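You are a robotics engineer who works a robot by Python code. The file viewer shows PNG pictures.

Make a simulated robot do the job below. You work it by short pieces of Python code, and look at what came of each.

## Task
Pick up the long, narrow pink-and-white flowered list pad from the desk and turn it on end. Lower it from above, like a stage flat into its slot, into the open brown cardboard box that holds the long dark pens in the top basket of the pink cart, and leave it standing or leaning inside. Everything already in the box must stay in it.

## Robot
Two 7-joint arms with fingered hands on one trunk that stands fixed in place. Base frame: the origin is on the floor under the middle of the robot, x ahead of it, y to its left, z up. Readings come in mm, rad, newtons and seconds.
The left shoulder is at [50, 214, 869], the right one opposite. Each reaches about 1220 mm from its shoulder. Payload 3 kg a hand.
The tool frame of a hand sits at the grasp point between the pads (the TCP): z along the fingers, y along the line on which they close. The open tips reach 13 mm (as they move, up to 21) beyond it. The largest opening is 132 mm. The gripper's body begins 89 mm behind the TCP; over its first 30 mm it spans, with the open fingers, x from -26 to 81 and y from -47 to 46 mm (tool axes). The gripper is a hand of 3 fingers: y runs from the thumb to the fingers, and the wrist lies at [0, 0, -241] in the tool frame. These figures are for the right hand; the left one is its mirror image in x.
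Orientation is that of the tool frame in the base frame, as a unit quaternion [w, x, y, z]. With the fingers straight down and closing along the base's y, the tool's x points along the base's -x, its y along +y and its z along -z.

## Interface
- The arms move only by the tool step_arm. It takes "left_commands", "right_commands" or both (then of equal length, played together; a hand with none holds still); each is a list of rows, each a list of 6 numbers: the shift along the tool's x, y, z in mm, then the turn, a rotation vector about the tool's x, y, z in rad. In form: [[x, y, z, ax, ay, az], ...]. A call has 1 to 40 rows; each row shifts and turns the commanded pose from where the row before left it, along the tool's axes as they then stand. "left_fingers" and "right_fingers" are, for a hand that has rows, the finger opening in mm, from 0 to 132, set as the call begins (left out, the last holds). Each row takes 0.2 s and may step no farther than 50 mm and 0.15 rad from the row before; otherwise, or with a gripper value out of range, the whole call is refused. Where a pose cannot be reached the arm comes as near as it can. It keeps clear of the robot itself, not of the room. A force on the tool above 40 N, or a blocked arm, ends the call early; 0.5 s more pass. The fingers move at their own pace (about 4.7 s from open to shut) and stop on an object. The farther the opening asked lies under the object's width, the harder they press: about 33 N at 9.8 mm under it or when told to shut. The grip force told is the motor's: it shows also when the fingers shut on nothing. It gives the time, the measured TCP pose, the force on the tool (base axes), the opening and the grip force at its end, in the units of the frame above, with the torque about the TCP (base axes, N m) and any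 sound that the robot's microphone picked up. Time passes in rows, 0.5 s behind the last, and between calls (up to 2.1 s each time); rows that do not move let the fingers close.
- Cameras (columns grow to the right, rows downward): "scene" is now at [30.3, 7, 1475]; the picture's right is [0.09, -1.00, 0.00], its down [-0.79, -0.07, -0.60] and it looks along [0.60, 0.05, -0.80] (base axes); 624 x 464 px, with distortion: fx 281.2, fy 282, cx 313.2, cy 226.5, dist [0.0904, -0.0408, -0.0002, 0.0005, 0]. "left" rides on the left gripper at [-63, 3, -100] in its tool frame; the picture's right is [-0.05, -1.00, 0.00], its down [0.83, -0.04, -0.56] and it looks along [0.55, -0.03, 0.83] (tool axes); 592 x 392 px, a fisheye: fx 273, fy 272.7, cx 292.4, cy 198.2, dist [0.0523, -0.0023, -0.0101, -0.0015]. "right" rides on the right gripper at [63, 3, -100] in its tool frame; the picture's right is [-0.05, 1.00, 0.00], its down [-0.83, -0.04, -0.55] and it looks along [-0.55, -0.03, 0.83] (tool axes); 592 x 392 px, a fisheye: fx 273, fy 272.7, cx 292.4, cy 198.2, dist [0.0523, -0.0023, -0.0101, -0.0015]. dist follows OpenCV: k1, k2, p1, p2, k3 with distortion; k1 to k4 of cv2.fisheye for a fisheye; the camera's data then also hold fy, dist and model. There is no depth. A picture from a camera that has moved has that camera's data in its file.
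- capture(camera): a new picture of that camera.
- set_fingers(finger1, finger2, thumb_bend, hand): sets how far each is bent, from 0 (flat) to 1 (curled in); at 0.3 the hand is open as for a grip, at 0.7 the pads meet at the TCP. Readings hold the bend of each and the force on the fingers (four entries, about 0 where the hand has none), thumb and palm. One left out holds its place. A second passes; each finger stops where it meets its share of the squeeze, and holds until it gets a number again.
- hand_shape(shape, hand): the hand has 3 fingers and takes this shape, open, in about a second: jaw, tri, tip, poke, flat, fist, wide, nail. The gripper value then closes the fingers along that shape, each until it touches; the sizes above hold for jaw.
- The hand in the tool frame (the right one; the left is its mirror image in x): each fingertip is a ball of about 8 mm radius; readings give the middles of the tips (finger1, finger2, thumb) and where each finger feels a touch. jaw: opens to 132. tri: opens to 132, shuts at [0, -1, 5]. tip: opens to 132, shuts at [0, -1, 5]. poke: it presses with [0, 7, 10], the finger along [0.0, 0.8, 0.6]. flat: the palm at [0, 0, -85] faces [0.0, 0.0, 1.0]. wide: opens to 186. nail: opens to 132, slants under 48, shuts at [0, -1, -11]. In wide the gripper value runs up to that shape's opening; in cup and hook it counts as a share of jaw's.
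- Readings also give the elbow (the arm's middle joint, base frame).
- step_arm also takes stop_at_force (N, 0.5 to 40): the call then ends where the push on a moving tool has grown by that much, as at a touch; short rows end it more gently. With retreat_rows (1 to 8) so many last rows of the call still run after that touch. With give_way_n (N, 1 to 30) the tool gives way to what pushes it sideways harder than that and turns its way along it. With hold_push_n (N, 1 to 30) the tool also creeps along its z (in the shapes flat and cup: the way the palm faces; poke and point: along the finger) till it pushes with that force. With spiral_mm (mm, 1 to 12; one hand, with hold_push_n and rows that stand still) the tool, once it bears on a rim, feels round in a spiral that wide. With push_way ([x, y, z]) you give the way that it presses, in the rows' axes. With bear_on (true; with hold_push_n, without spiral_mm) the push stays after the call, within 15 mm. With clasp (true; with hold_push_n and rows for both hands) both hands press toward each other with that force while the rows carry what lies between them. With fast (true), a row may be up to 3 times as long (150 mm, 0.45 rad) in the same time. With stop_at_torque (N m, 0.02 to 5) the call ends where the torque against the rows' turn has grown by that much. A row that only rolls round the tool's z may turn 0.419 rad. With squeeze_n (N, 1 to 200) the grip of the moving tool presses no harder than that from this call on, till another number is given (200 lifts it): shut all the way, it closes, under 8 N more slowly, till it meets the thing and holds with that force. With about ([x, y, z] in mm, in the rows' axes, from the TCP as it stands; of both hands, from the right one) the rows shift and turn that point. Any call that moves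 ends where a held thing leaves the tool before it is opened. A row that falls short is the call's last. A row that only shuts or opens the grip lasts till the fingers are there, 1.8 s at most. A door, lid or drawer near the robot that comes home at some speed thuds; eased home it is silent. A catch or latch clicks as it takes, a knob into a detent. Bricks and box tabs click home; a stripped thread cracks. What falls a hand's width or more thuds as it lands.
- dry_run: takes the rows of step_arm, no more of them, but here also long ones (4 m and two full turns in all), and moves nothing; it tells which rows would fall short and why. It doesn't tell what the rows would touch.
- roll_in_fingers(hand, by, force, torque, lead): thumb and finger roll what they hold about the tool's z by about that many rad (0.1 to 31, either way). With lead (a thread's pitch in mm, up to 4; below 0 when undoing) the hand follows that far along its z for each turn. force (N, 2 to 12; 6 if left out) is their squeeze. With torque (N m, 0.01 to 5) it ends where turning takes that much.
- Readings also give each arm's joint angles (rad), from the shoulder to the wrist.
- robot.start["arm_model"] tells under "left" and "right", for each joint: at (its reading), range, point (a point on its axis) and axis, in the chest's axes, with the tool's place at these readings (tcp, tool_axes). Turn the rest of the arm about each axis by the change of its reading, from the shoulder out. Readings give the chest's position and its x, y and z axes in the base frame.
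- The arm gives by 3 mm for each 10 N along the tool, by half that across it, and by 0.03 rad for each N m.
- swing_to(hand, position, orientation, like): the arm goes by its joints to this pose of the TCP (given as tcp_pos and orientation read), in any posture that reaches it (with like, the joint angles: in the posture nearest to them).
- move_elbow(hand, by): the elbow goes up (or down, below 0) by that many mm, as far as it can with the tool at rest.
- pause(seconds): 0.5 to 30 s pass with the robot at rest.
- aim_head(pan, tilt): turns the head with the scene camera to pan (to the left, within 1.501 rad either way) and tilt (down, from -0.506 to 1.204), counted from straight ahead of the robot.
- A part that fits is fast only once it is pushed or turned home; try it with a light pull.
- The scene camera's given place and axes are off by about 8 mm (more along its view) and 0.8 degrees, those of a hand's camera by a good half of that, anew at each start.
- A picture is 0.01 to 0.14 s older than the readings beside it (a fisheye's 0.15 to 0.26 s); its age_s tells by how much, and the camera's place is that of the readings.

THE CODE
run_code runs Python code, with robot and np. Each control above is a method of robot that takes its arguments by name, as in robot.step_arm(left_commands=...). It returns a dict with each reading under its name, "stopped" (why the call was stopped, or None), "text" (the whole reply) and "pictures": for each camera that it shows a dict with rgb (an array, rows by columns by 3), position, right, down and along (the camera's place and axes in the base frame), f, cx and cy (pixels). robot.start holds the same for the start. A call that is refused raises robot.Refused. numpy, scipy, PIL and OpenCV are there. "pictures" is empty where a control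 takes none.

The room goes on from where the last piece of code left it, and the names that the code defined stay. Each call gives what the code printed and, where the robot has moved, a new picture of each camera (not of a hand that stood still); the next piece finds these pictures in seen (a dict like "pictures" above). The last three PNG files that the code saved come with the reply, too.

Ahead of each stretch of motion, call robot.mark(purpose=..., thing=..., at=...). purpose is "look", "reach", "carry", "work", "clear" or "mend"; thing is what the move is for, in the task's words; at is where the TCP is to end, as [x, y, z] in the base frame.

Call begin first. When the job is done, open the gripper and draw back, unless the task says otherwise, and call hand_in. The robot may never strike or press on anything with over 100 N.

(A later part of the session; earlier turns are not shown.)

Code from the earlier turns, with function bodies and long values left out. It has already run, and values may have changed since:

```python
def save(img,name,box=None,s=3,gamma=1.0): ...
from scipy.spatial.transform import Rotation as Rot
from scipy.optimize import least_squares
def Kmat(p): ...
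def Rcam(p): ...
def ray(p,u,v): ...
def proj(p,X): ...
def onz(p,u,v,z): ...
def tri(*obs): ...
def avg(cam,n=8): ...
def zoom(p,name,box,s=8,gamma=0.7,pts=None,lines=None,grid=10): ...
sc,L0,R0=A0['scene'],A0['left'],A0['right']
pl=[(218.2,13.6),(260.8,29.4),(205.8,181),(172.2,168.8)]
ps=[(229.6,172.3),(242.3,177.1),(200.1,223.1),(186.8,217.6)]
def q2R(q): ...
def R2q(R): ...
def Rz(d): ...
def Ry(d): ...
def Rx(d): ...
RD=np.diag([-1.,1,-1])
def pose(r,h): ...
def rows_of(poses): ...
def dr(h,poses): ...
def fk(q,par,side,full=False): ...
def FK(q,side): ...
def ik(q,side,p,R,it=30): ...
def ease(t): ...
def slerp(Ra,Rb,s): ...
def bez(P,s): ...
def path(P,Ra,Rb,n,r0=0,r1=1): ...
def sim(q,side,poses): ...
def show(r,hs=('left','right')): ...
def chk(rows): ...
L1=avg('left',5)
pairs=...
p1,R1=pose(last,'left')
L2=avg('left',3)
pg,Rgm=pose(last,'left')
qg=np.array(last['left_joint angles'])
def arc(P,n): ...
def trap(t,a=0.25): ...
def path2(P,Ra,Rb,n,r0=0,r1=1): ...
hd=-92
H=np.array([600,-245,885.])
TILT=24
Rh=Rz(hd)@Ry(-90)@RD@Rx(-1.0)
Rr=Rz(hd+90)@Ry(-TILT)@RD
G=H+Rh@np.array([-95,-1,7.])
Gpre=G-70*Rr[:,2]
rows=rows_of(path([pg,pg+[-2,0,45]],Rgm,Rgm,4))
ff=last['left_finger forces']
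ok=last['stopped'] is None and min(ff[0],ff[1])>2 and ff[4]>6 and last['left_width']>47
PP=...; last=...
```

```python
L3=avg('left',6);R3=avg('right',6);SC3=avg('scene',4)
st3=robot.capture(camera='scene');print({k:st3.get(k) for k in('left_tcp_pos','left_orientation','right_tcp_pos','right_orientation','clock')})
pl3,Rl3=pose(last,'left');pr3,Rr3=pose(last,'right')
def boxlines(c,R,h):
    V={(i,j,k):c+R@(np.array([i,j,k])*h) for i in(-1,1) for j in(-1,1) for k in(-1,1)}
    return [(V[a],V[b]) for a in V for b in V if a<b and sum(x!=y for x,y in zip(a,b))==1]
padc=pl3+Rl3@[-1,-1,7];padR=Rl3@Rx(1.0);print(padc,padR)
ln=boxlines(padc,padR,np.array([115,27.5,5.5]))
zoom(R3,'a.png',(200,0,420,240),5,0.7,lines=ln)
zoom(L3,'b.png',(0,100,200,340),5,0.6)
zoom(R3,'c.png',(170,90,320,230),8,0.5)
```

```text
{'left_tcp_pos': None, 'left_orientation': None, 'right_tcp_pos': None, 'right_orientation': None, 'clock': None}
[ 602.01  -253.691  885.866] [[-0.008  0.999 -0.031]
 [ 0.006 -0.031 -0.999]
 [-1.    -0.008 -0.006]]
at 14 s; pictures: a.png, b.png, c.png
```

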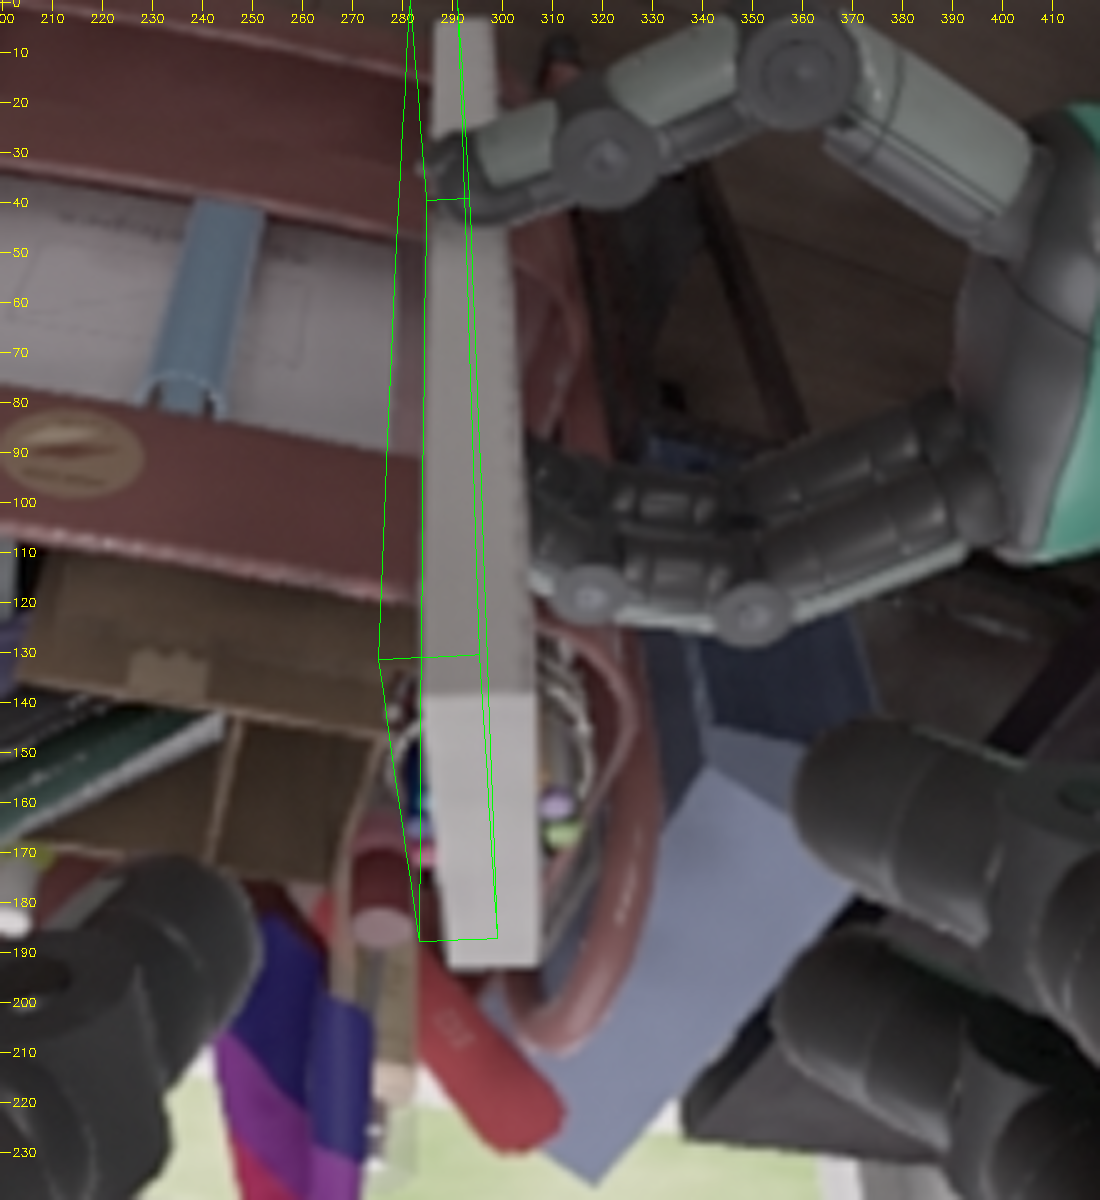

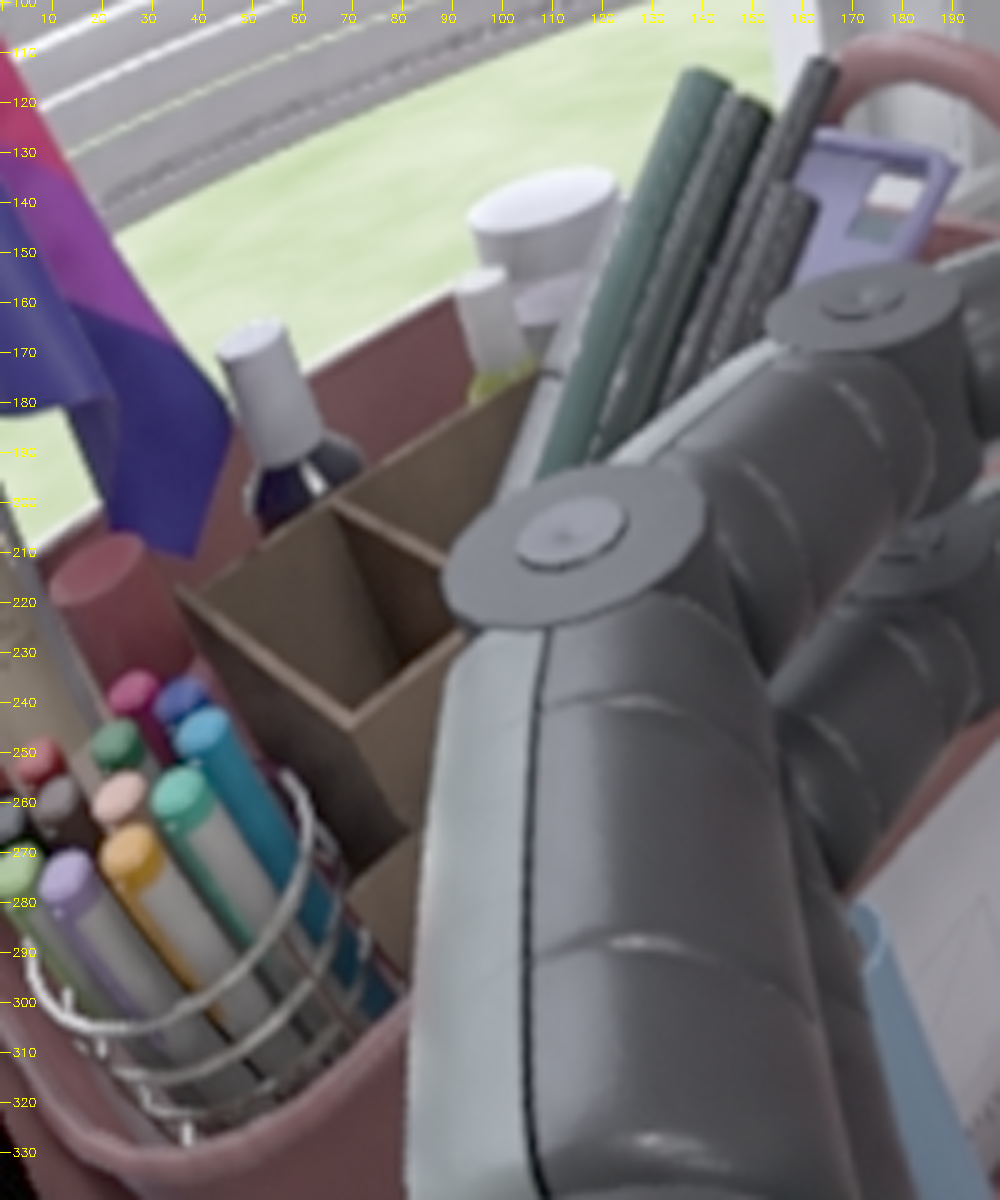

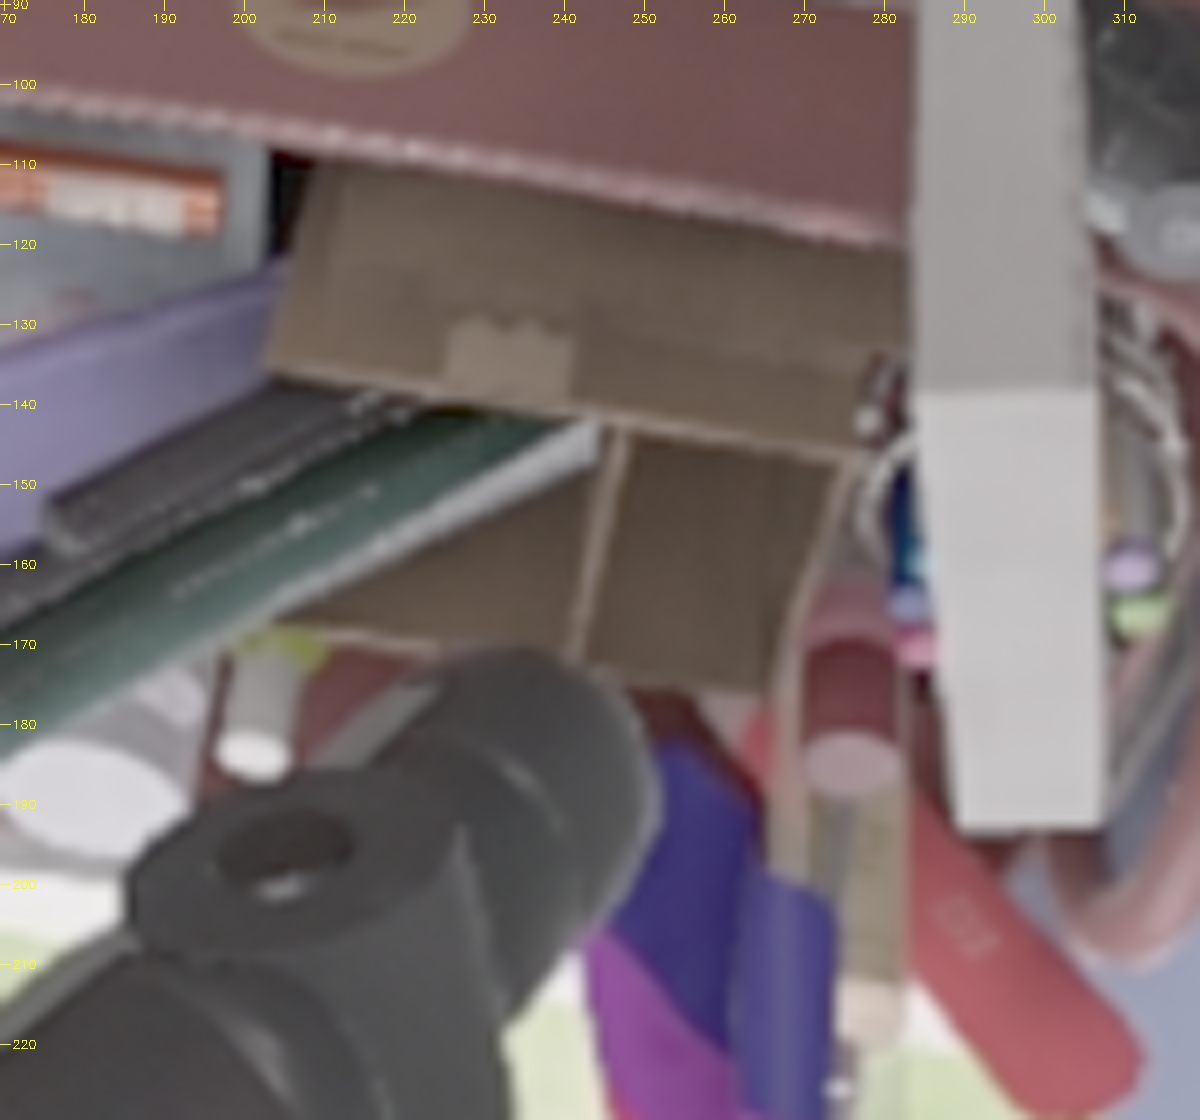

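```python
V={'sc':(sc,'scene'),'L0':(L0,'left'),'L1':(L1,'left'),'L2':(L2,'left'),'L3':(L3,'left'),'R0':(R0,'right'),'R3':(R3,'right')}
F={'NL':dict(R0=(300.9,236.2),sc=(414.1,174.4),R3=(275,146.5),L3=(69.8,243.3)),
'FL':dict(R0=(286.2,267.9),sc=(421.1,158.9),R3=(266.5,176.3),L3=(35.5,217.5)),
'divF':dict(R0=(263,262.5),L3=(66.5,199.8),R3=(241.3,172)),
'divN':dict(R0=(274.3,230.3),R3=(247.2,142.3)),
'NR':dict(R0=(231.8,219),sc=(453.8,185.4),R3=(202.8,135.5)),
'redcap':dict(R0=(298,276.5),sc=(417.6,153.8),R3=(276,185),L3=(19,213)),
'wsmall':dict(R0=(221.2,270.3),sc=(461.1,160),R3=(201.2,183.9),L3=(95.5,155.5)),
'wbig':dict(sc=(475.8,158),R3=(181.5,189.3),L3=(108,139.3)),
'mint':dict(R0=(320.6,247),sc=(405.2,168.5),L3=(35,257)),
'badge':dict(R0=(244.3,178),sc=(441.3,209),R3=(214,90)),
'lilac':dict(R0=(334.5,251),R3=(311,160.7),L3=(12.5,273.5),sc=(397.5,165)),
'dcap':dict(R0=(255.5,286.3),L3=(50,167.5)),
'flaglow':dict(R0=(273,275),sc=(428,156.5),L3=(38,211),R3=(254.5,182)),
'flagR':dict(R0=(258,291),L3=(46.5,183),R3=(242,206)),
'flagtop':dict(R0=(282,370),sc=(443,102),R3=(262.5,280)),
'flagball':dict(sc=(445,89),R3=(265,298)),
'folder':dict(R0=(332,337.5),sc=(387,111),R3=(318.5,236.5)),
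}
c2=[(233.6,117),(314.6,159),(250.5,173.2),(276.2,203.3),(284.6,278),(294.7,307),(264.5,309.3),(248.8,319.5),(323.8,322.3)]
for i,((a,b),c) in enumerate(zip(pairs,c2)):
    if i>0: F['p%d'%i]=dict(L0=a,L1=b,L2=c)
F['p7']['sc']=ps[3];F['p8']['sc']=ps[2]
F['pa']=dict(L0=pl[0],sc=ps[0]);F['pb']=dict(L0=pl[1],sc=ps[1])
F['nb']=dict(L0=(265,126.5),L1=(400.5,139.5),L2=(445.5,182.5))
KN=[]
for t,uv in zip([[11.8,33.2,4.9],[-12,33.4,4.9],[0.2,-33.9,3.7]],[(376.5,161),(370.5,202),(234.5,188)]): KN.append(('R3',pr3+Rr3@t,uv,1.5))
for t,uv,uv2 in zip([[-11.9,51,6.1],[11.8,50.8,5.7],[0.3,-52.5,4]],[(178.5,158.5),(186,200),(397.5,190)],[(199.5,175),(194.5,179),(224.5,187.5)]):
    KN.append(('L1',p1+R1@t,uv,1.5));KN.append(('sc',p1+R1@t,uv2,1))
KN.append(('R3',pl3+Rl3@[0,-35.3,4.1],(296,35),1.5))
def corr(p,x):
    R=Rcam(p);q=dict(p);q['position']=np.array(p['position'])+R@x[:3];R=R@Rot.from_rotvec(x[3:]).as_matrix()
    q['right'],q['down'],q['along']=R.T;return q
def BA():
    names=list(F);X0=np.array([tri(*[(V[v][0],*uv) for v,uv in F[n].items()])[0] for n in names])
    cams=['scene','left','right'];vs=list(V);nv=len(vs)
    def un(x): return {c:x[6*i:6*i+6] for i,c in enumerate(cams)},{v:x[18+6*i:24+6*i] for i,v in enumerate(vs)},x[18+6*nv:].reshape(-1,3)
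    def res(x,det=False):
        cx,vx,X=un(x);W={v:corr(p,cx[c]+vx[v]) for v,(p,c) in V.items()};r=[];D={}
        for n,P in zip(names,X):
            for v,uv in F[n].items():
                e=proj(W[v],P)[0]-uv;r+=list(e/0.8);D[n,v]=e
        for v,P,uv,s in KN:
            e=proj(corr(V[v][0],cx[V[v][1]]),P)[0]-uv;r+=list(e/s);D['kn',v,uv]=e
        for c in cams:
            k=1 if c=='scene' else 0.55
            r+=list(cx[c]/(k*np.array([6,6,10,.01,.01,.01])))
        for v in vs: r+=list(vx[v]/np.array([1,1,1,.002,.002,.002]))
        return D if det else np.array(r)
    o=least_squares(res,np.r_[np.zeros(18+6*nv),X0.ravel()],loss='soft_l1',x_scale='jac',max_nfev=40)
    cx,vx,X=un(o.x);print(cx);print({k:e.round(1) for k,e in res(o.x,True).items() if np.linalg.norm(e)>1.6})
    return cx,dict(zip(names,X))
CX,PT=BA()
for n,x in PT.items():print(n,x.round(1))
```

```text
{'scene': array([ 2.943, -1.268, -0.342, -0.001,  0.009,  0.003]), 'left': array([ 1.027,  0.559, -3.523,  0.001, -0.002,  0.001]), 'right': array([-6.302, -0.588, -5.859, -0.001, -0.003,  0.003])}
{('flagR', 'L3'): array([-10.4,  -0.4]), ('flagR', 'R3'): array([-0.8, -7.5]), ('kn', 'L1', (178.5, 158.5)): array([-0.1, -1.7])}
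NL [ 827.2 -305.3  770. ]
FL [ 912.5 -336.6  772.2]
divF [ 897.6 -385.8  766.4]
divN [ 808.5 -353.2  770.9]
NR [ 775.5 -425.4  775.5]
redcap [ 910.9 -315.2  795.7]
wsmall [ 892.8 -468.5  791.4]
wbig [ 897.9 -516.3  797.6]
mint [ 845.7 -269.4  781.5]
badge [ 743.9 -410.9  687.1]
lilac [ 858.5 -242.5  782.7]
dcap [ 924.2 -400.6  807.7]
flaglow [ 952.4 -370.8  754.5]
flagR [ 976.5 -405.3  779.7]
flagtop [ 936.3 -342.9  979.6]
flagball [ 955.  -340.2 1010.5]
folder [1216.4 -230.5  777.5]
p1 [676.9 370.7 765.8]
p2 [679.  398.9 765.9]
p3 [660.6 393.9 765.7]
p4 [608.6 408.5 764.9]
p5 [577.1 412.7 764.4]
p6 [579.6 433.6 764.1]
p7 [570.5 449.9 764.5]
p8 [550.9 399.  764.2]
pa [787.  365.2 766.7]
pb [766.5 313.2 767.2]
nb [635.2 306.9 750.2]
at 14 s; pictures: none, as the robot has not moved
```

```python
def C_(p,c): return corr(p,CX[c])
ln=boxlines(padc,padR,np.array([116,27.5,6]))
zoom(C_(R3,'right'),'c.png',(240,0,380,240),4,0.7,lines=ln)
G=padc+padR@[-91,-2,0]+[0,0.3,0];print(G)
robot.mark(purpose='reach',thing='top end of the pink-and-white flowered list pad',at=[float(x) for x in G])
rows=rows_of(path([pr3,G],Rr3,Rr,6));print(chk(rows))
last=robot.step_arm(right_commands=rows,right_fingers=32);show(last)
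R4=avg('right',3)
zoom(C_(R4,'right'),'a.png',(190,0,410,300),4,0.7,lines=ln)
```

```text
[ 600.735 -253.879  976.878]
(np.float64(17.36981932009435), np.float64(0.0006367489556875413))
stopped None t 15.7
left tcp_pos [602.9, -246.6, 884.8]
left orientation [-0.493, -0.503, -0.5, 0.504]
left wrist_force [-0.1, 0.7, -1.5]
left ft_torque [0.0, 0.03, 0.01]
left width 50.6
left finger_force 11.9
left finger forces [5.6, 5.7, 0.0, 0.0, 11.1, 0.0]
left fingertips [[-12.1, 31.6, 4.9], [10.9, 31.8, 4.8], [-0.5, -35.5, 4.1]]
left joint angles [-0.705, 0.358, 0.508, 0.36, 1.147, 0.436, -1.042]
right tcp_pos [600.7, -253.8, 976.4]
right orientation [0.208, 0.014, 0.978, -0.002]
right wrist_force [0.8, -0.6, -0.3]
right ft_torque [-0.02, 0.03, 0.03]
right width 32.4
right finger_force 0.1
right finger forces [0.1, 0.0, 0.1, 0.0, 0.0, 0.0]
right fingertips [[11.7, 22.7, 5.0], [-11.7, 22.6, 4.9], [0.0, -25.1, 4.0]]
right joint angles [0.091, 0.059, -0.005, 0.513, 0.073, 0.164, -1.686]
at 16 s; pictures: scene, right, c.png, a.png
```

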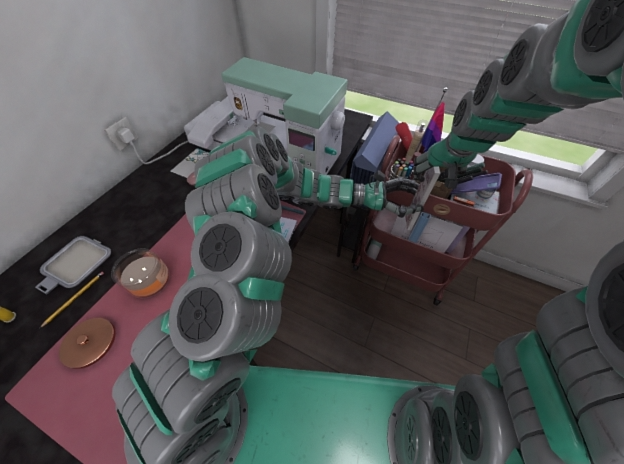

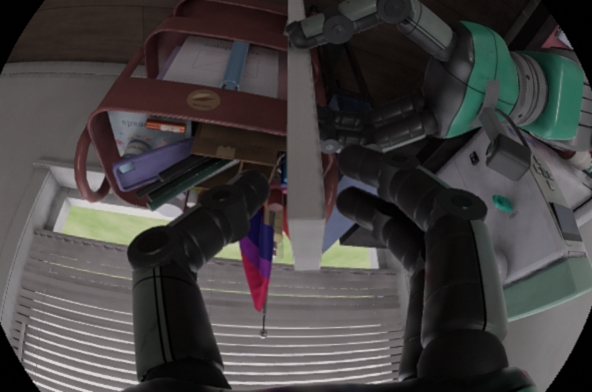

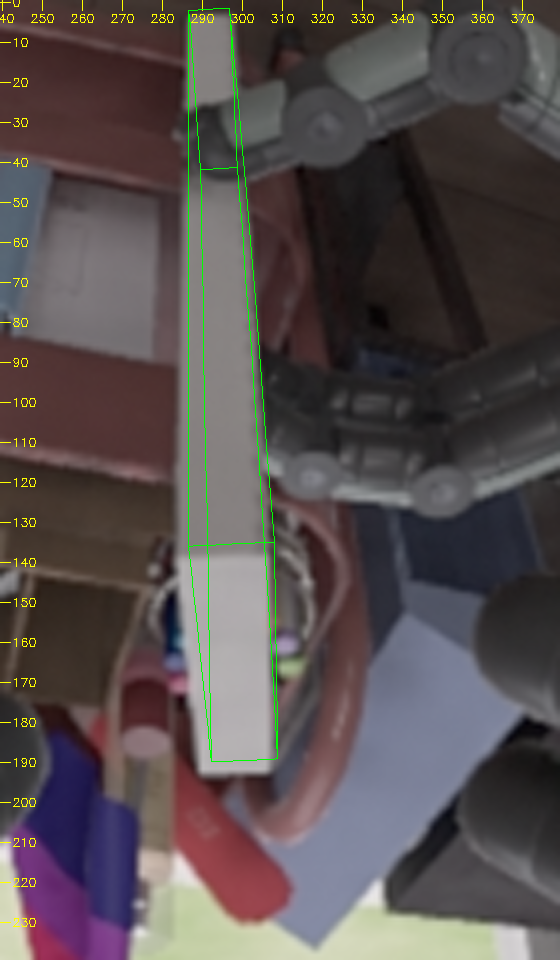

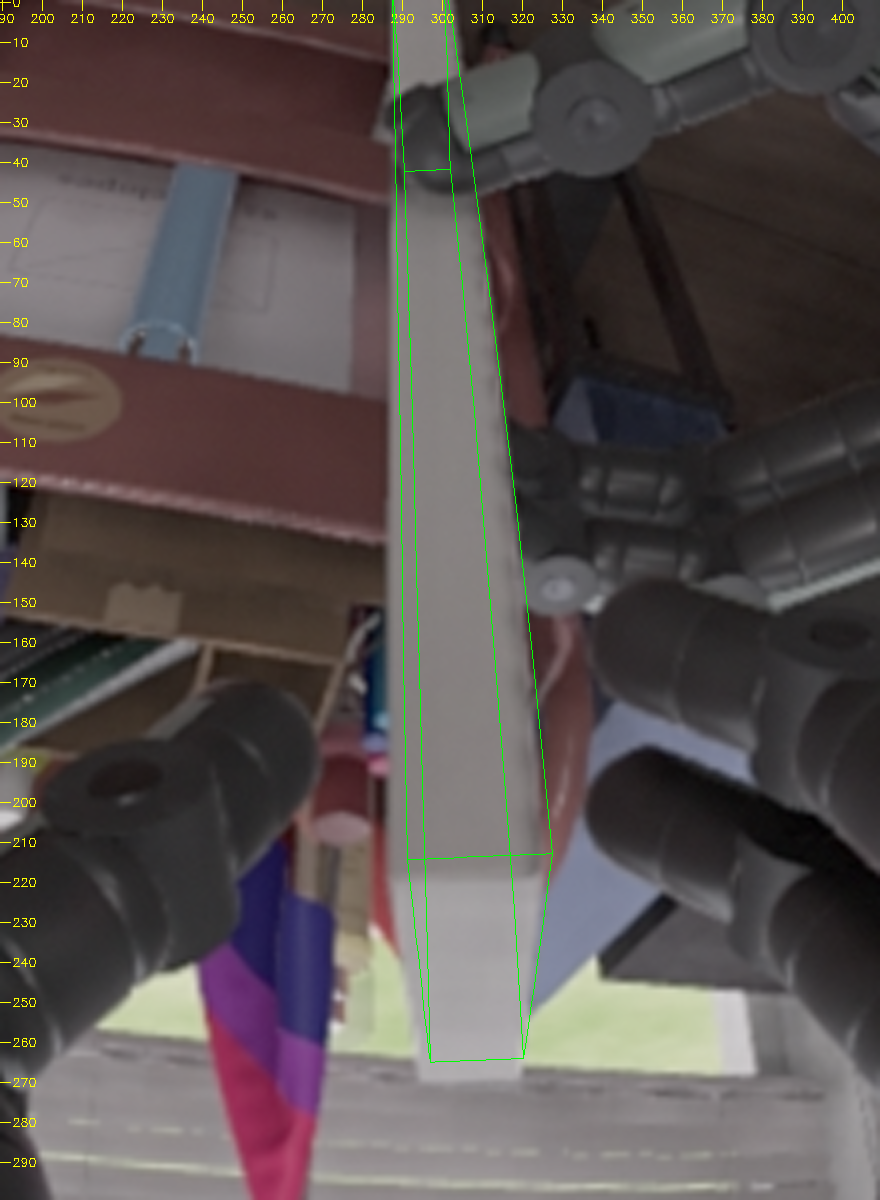

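```python
last=robot.step_arm(right_commands=[[0]*6],right_fingers=0,squeeze_n=16);print(last['text'])
```

```text
clock: 17.4
left_tcp_pos: [602.9, -246.7, 885.0]
left_orientation: [0.494, 0.504, 0.499, -0.504]
left_wrist_force: [-0.8, 0.1, -1.2]
left_mean force: [0.03, -0.22, -1.38]
left_ft_torque: [0.04, -0.02, -0.01]
left_width: 50.6
left_finger_force: 11.9
left_shape: jaw
left_bend: [0.55, 0.55, 0.54]
left_finger forces: [5.6, 5.6, 0.1, 0.0, 11.3, 0.0]
left_fingertips: [[-12.1, 31.6, 4.9], [10.9, 31.8, 4.8], [-0.5, -35.5, 4.1]]
left_touch: [[-11.3, 27.6, 5.2], [12.2, 27.2, 5.2], [0.4, -28.3, 4.0]]
left_joint angles: [-0.705, 0.358, 0.508, 0.36, 1.147, 0.436, -1.042]
left_elbow: [495.7, 146.2, 1084.5]
right_tcp_pos: [600.9, -253.8, 976.6]
right_orientation: [0.208, 0.014, 0.978, -0.002]
right_wrist_force: [0.1, 0.1, 0.4]
right_mean force: [0.16, 0.09, 0.11]
right_ft_torque: [0.03, -0.01, 0.0]
right_width: 10.3
right_finger_force: 16.3
right_shape: jaw
right_bend: [0.68, 0.69, 0.66]
right_finger forces: [7.0, 6.8, 0.0, 0.0, 13.5, 0.1]
right_fingertips: [[11.6, 11.4, 5.1], [-11.5, 11.6, 5.2], [0.0, -13.7, 3.1]]
right_touch: [[11.7, 4.7, 5.4], [-10.7, 5.3, 4.5], [-0.2, -8.3, 3.1]]
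right_joint angles: [0.091, 0.059, -0.005, 0.513, 0.073, 0.164, -1.686]
right_elbow: [297.3, -233.8, 1400.0]
right joints allow a turn about the tool's z of: [5.411, -2.094]
chest position: [0.8, -0.1, 954.0]
chest axes: [[1.0, 0.0, 0.0], [0.0, 1.0, 0.0], [0.0, 0.0, 1.0]]
head pan, tilt: [0.087, 0.923]
at 17 s; pictures: scene, right
```

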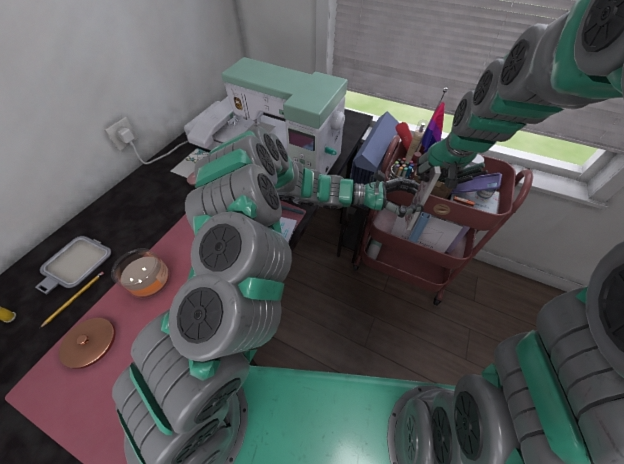

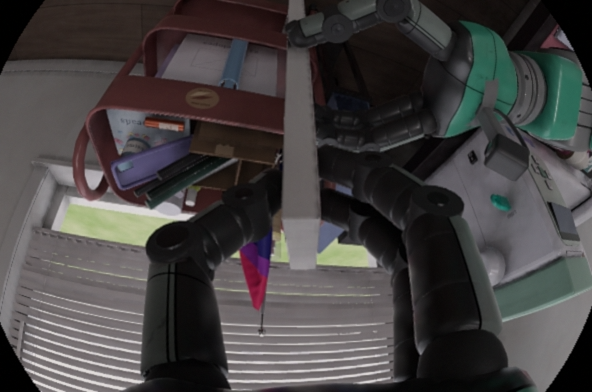

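```python
R5=avg('right',3)
pl5,Rl5=pose(last,'left');pr5,Rr5=pose(last,'right')
back=pl5+[-35,55,0]
robot.mark(purpose='clear',thing='pink-and-white flowered list pad',at=[float(x) for x in back])
rows=[[0]*6]*2+rows_of(path([pl5,pl5+[1,38,0],back],Rl5,Rz(-3)@Rl5,6));print(chk(rows))
t=robot.dry_run(left_commands=rows)['text'];print(t)
assert t.startswith('every row')
last=robot.step_arm(left_commands=rows,left_fingers=84);print(last['text'])
pr6,Rr6=pose(last,'right')
# pad in the right tool frame
cT=Rr5.T@(padc+[0,-1,1]-pr5);RT=Rr5.T@padR;HP=np.array([116,27.5,6.2])
L6=avg('left',4);R6=avg('right',4);SC6=avg('scene',4)
ln=boxlines(pr6+Rr6@cT,Rr6@RT,HP)
zoom(C_(L6,'left'),'a.png',(0,0,400,392),3,0.7,lines=ln)
zoom(C_(R6,'right'),'b.png',(190,0,410,300),4,0.7,lines=ln)
zoom(C_(SC6,'scene'),'c.png',(370,130,490,250),8,0.7,lines=ln)
```

```text
(np.float64(16.009364164144582), np.float64(0.012605155708847937))
every row is in reach
left fingertips at the last pose, as now bent (base frame): [[599.0, -198.0, 896.0], [599.0, -198.0, 872.0], [532.0, -192.0, 885.0]]
clock: 20.4
left_tcp_pos: [565.4, -192.1, 882.8]
left_orientation: [-0.484, -0.515, -0.485, 0.515]
left_wrist_force: [-0.3, 0.0, 0.8]
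left_ft_torque: [0.01, 0.01, 0.0]
left_width: 81.6
left_finger_force: 0.2
left_shape: jaw
left_bend: [0.45, 0.45, 0.46]
left_finger forces: [0.0, 0.0, 0.0, 0.1, 0.0, 0.0]
left_fingertips: [[-12.6, 49.6, 5.4], [12.1, 50.2, 4.5], [-0.7, -51.4, 4.3]]
left_joint angles: [-0.567, 0.34, 0.522, 0.4, 0.974, 0.433, -1.103]
left_elbow: [487.3, 212.6, 1085.6]
right_tcp_pos: [601.0, -253.9, 975.9]
right_orientation: [0.208, 0.014, 0.978, -0.002]
right_wrist_force: [0.1, -0.2, -0.5]
right_ft_torque: [-0.03, -0.01, 0.0]
right_width: 9.7
right_finger_force: 15.7
right_shape: jaw
right_bend: [0.68, 0.69, 0.66]
right_finger forces: [6.8, 6.6, 0.1, 0.0, 13.4, 0.0]
right_fingertips: [[11.6, 11.4, 5.1], [-11.5, 11.6, 5.2], [0.0, -13.7, 3.1]]
right_touch: [[11.5, 5.6, 4.8], [-11.3, 4.7, 5.2], [-0.8, -8.1, 4.7]]
right_joint angles: [0.091, 0.061, -0.005, 0.513, 0.073, 0.164, -1.686]
right_elbow: [297.3, -233.8, 1400.0]
left joints allow a turn about the tool's z of: [1.92, -4.189]
chest position: [0.8, -0.1, 954.0]
chest axes: [[1.0, 0.0, 0.0], [0.0, 1.0, 0.0], [0.0, 0.0, 1.0]]
head pan, tilt: [0.087, 0.923]
at 20 s; pictures: scene, left, a.png, b.png, c.png
```

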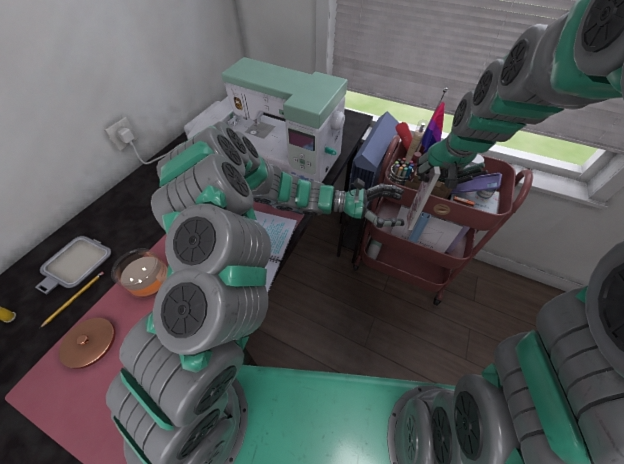

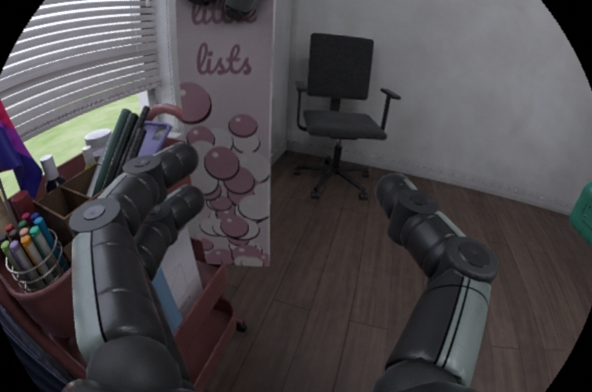

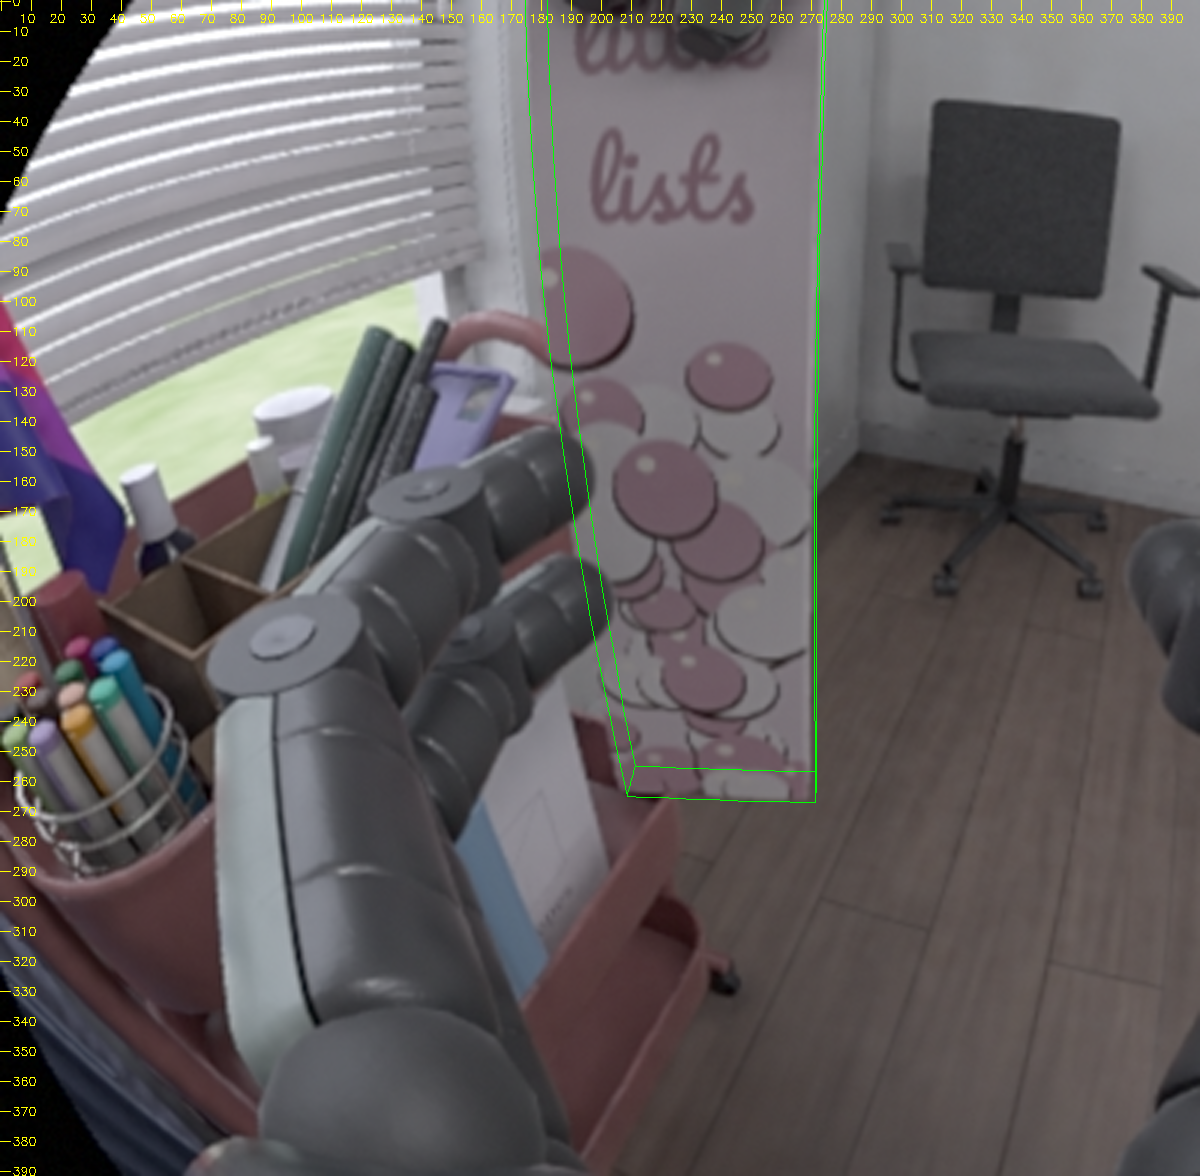

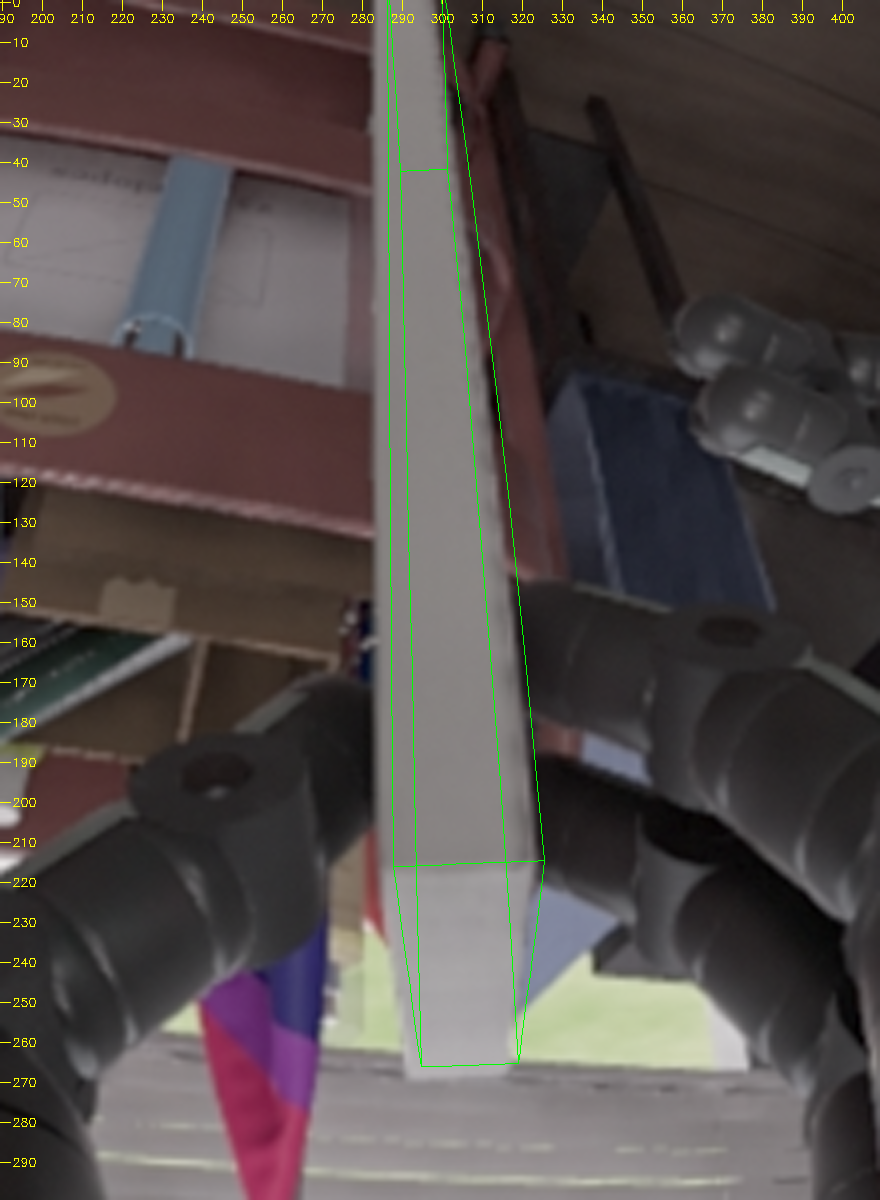

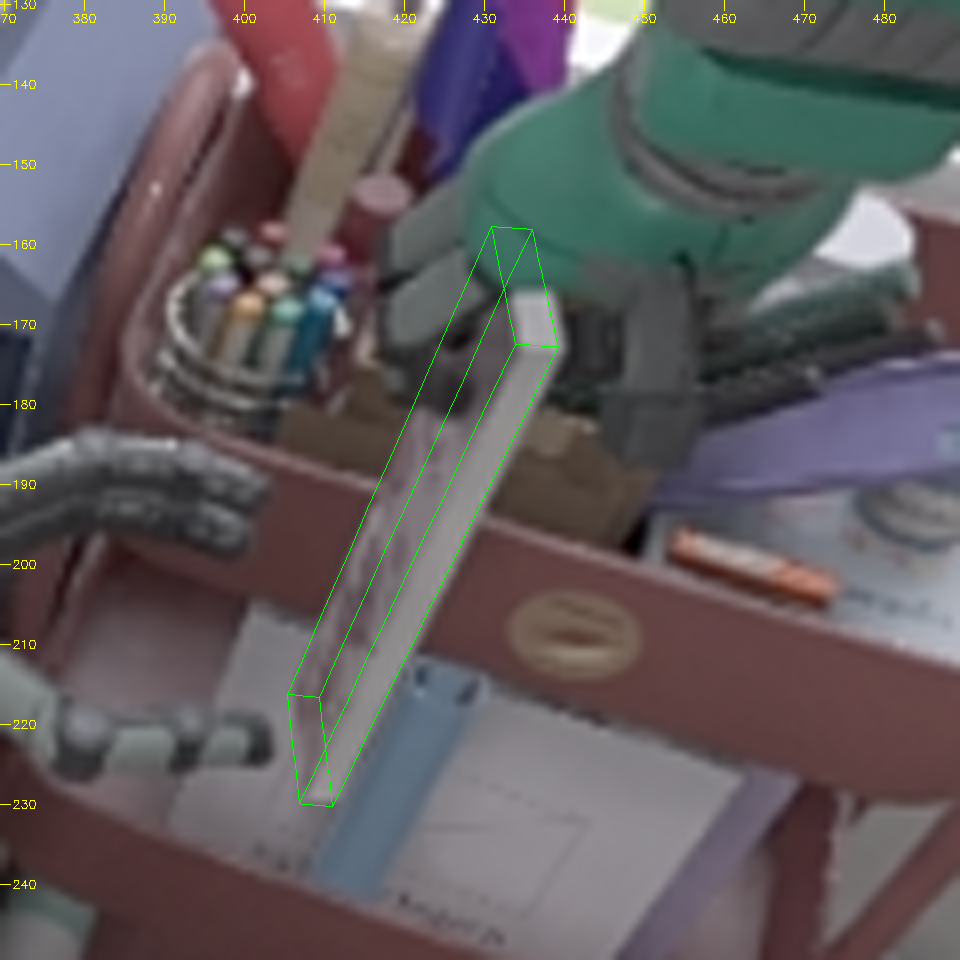

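```python
fold,e=tri((C_(L3,'left'),22,179.5),(C_(R3,'right'),265,199),(C_(R0,'right'),285,288));print('flag fold',fold,e)
print(tri((C_(L3,'left'),14,160),(C_(R3,'right'),261,225),(C_(R0,'right'),282,317)))
Rt=Ry(-TILT)@RD
RT=Rt.T@np.array([[0,1,0],[0,0,-1],[-1,0,0.]])@Rz(0.45)
print(Rr6@RT,padR)
cT=np.array([cT[0],-1.8,cT[2]]);bT=cT+RT@[116,0,0];print('bottom now',pr6+Rr6@bT)
slot=np.mean([PT[k] for k in('NL','FL','divF','divN')],0);print(slot)
Rs=Rz(-20.5)@Ry(-TILT-0.45)@RD;print(Rs@RT)
ud=Rz(-20.5)[:,0]
B=slot-2*ud;B[2]=800
T1=B-Rs@bT;print(T1,(fold-B)@ud)
assert (fold-B)@ud>45
PP=path2([pr6,pr6+[50,-25,45],T1-70*ud+[0,0,18],T1],Rr6,Rs,14,0,0.8)
print(np.array([p+R@bT for p,R in PP]).round())
rows=rows_of(PP);print(chk(rows))
t=robot.dry_run(right_commands=rows)['text'];print(t)
assert t.startswith('every row')
robot.mark(purpose='carry',thing='pink-and-white flowered list pad into the open brown cardboard box',at=[float(T1[0]),float(T1[1]),850.])
last=robot.step_arm(right_commands=rows);show(last,['right'])
def look(lb=(0,60,160,280),rb=(190,0,410,230),sb=(380,80,500,210)):
    global Lx,Rx_,Sx
    p,R=pose(last,'right');print('bottom',p+R@bT)
    Lx=avg('left',4);Rx_=avg('right',4);Sx=avg('scene',4)
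    ln=boxlines(p+R@cT,R@RT,HP);pts=[PT[k] for k in('NL','FL','divF','divN')]
    zoom(C_(Lx,'left'),'a.png',lb,5,0.6,lines=ln,pts=pts)
    zoom(C_(Rx_,'right'),'b.png',rb,5,0.6,lines=ln,pts=pts)
    zoom(C_(Sx,'scene'),'c.png',sb,8,0.6,lines=ln,pts=pts)
look()
```

```text
flag fold [ 909.135 -338.181  826.606] [0.6, 2.5, 2.0]
(array([ 950.557, -353.008,  854.876]), [17.1, 8.1, 9.3])
[[ 0.008  1.    -0.028]
 [ 0.002 -0.028 -1.   ]
 [-1.     0.008 -0.002]] [[-0.008  0.999 -0.031]
 [ 0.006 -0.031 -0.999]
 [-1.    -0.008 -0.006]]
bottom now [ 603.029 -255.364  770.169]
[ 861.442 -345.232  769.878]
[[ 0.015  0.937 -0.35 ]
 [-0.006 -0.35  -0.937]
 [-1.     0.016  0.   ]]
[ 856.787 -341.57  1005.706] 44.20304754867004
Traceback (most recent call last):
  File "code19", line 13, in <module>
    assert (fold-B)@ud>45
           ^^^^^^^^^^^^^^
AssertionError
at 20 s; pictures: none, as the robot has not moved
```

```python
RT=Rt.T@np.array([[0,1,0],[0,0,-1],[-1,0,0.]])@Rz(-0.35)
bT=cT+RT@[116,0,0];print('bottom now',pr6+Rr6@bT)
Rs=Rz(-20.5)@Ry(-TILT-0.35)@RD;print(Rs@RT)
B=slot-5*ud;B[2]=800;T1=B-Rs@bT
ln=boxlines(T1+Rs@cT,Rs@RT,HP);pts=[PT[k] for k in('NL','FL','divF','divN','flagtop','flaglow')]+[fold]
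zoom(C_(L6,'left'),'a.png',(0,40,130,250),5,0.6,lines=ln,pts=pts)
zoom(C_(R3,'right'),'b.png',(200,130,330,310),6,0.6,lines=ln,pts=pts)
zoom(C_(sc,'scene'),'c.png',(380,80,480,200),9,0.6,lines=ln,pts=pts)
```

```text
bottom now [ 601.41  -255.319  770.167]
[[ 0.     0.937 -0.35 ]
 [ 0.    -0.35  -0.937]
 [-1.     0.     0.   ]]
at 20 s; pictures: a.png, b.png, c.png
```

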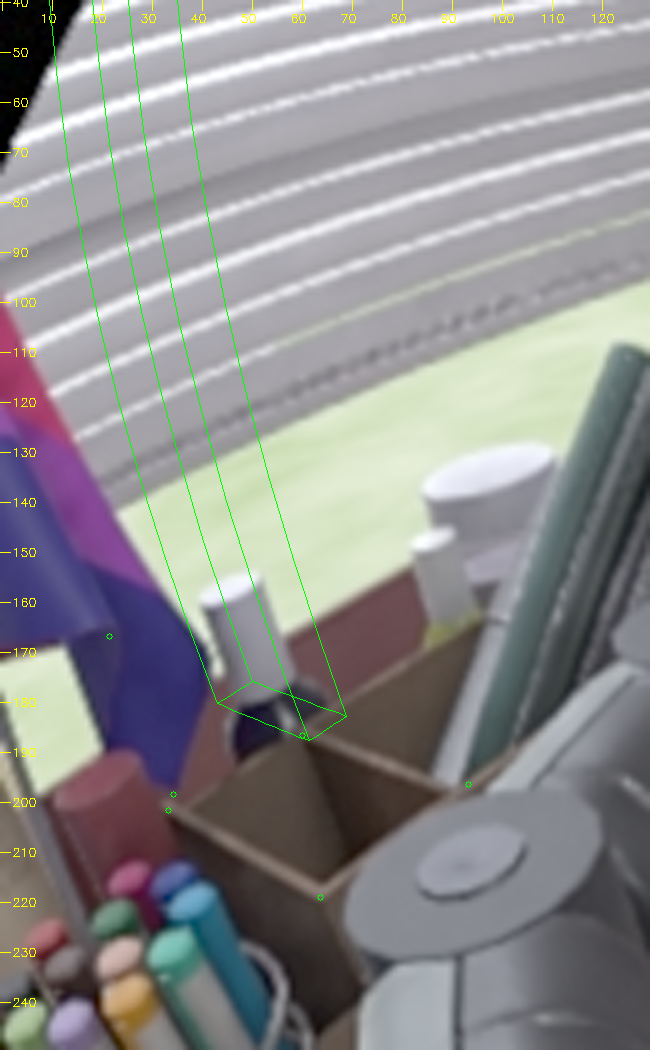

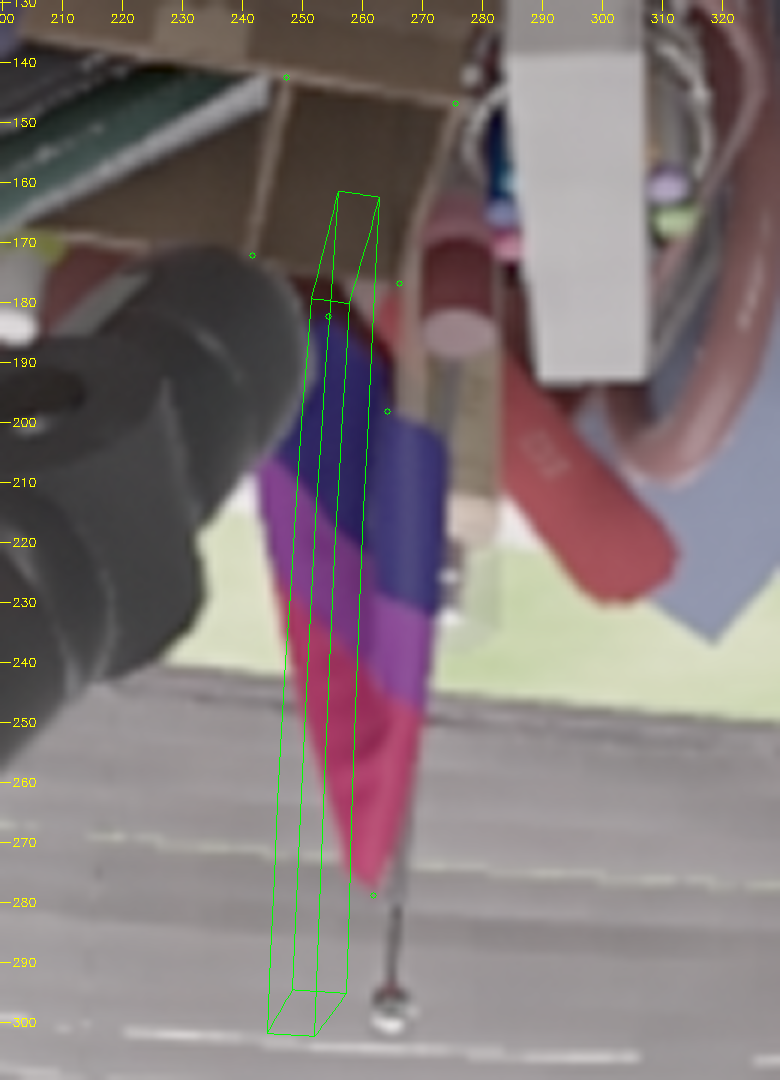

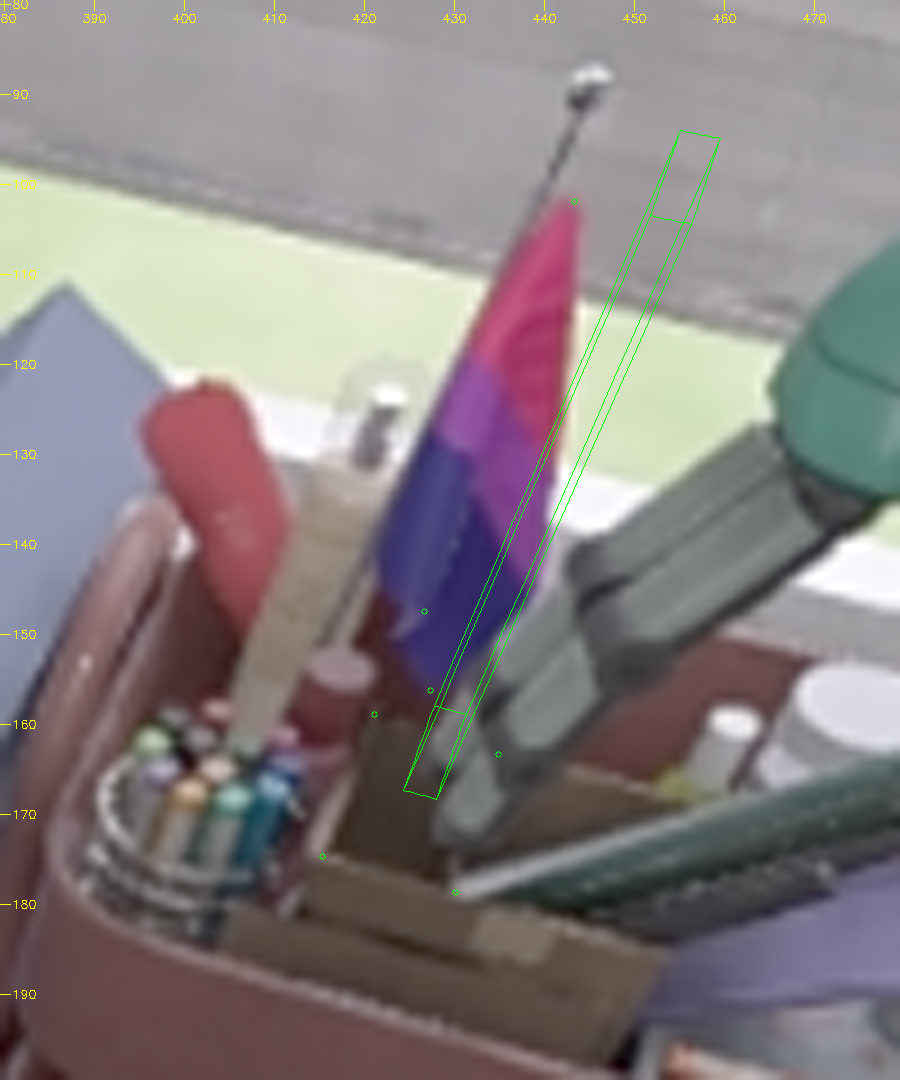

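```python
B=slot-4*ud;B[2]=792;T1=B-Rs@bT;print(T1)
PP=path2([pr6,pr6+[50,-25,42],T1-70*ud+[0,0,24],T1],Rr6,Rs,14,0,0.8)
print(np.array([p+R@bT for p,R in PP]).round())
rows=rows_of(PP);print(chk(rows))
t=robot.dry_run(right_commands=rows)['text'];print(t)
assert t.startswith('every row')
robot.mark(purpose='carry',thing='pink-and-white flowered list pad into the open brown cardboard box',at=[float(T1[0]),float(T1[1]),850.])
last=robot.step_arm(right_commands=rows);show(last,['right'])
def look(lb=(0,60,160,280),rb=(190,0,410,230),sb=(380,80,500,210)):
    global Lx,Rx_,Sx
    p,R=pose(last,'right');print('bottom',p+R@bT)
    Lx=avg('left',4);Rx_=avg('right',4);Sx=avg('scene',4)
    ln=boxlines(p+R@cT,R@RT,HP);pts=[PT[k] for k in('NL','FL','divF','divN')]
    zoom(C_(Lx,'left'),'a.png',lb,5,0.6,lines=ln,pts=pts)
    zoom(C_(Rx_,'right'),'b.png',rb,5,0.6,lines=ln,pts=pts)
    zoom(C_(Sx,'scene'),'c.png',sb,8,0.6,lines=ln,pts=pts)
look()
```

```text
[ 856.767 -341.562  997.724]
[[ 601. -255.  770.]
 [ 604. -257.  772.]
 [ 613. -261.  778.]
 [ 629. -267.  786.]
 [ 652. -276.  794.]
 [ 676. -284.  800.]
 [ 701. -293.  804.]
 [ 727. -301.  806.]
 [ 752. -309.  807.]
 [ 777. -317.  806.]
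 [ 802. -325.  804.]
 [ 827. -333.  800.]
 [ 844. -339.  796.]
 [ 854. -343.  793.]
 [ 858. -344.  792.]]
(np.float64(26.51395289653186), np.float64(0.039242228875272026))
every row is in reach
right fingertips at the last pose, as now bent (base frame): [[852.0, -330.0, 990.0], [872.0, -338.0, 1000.0], [852.0, -357.0, 997.0]]
stopped None t 23.5
right tcp_pos [855.5, -342.8, 1002.0]
right orientation [0.209, 0.177, 0.961, -0.038]
right wrist_force [0.6, -0.8, -1.3]
right ft_torque [-0.02, 0.01, -0.01]
right width 9.6
right finger_force 16.4
right finger forces [7.0, 6.6, 0.0, 0.0, 13.5, 0.0]
right fingertips [[11.6, 11.4, 5.1], [-11.5, 11.6, 5.2], [0.0, -13.7, 3.1]]
right joint angles [0.297, 0.298, -0.122, 0.166, 0.035, 0.386, -1.29]
bottom [ 857.086 -345.121  796.281]
at 24 s; pictures: scene, right, left, a.png, b.png, c.png
```

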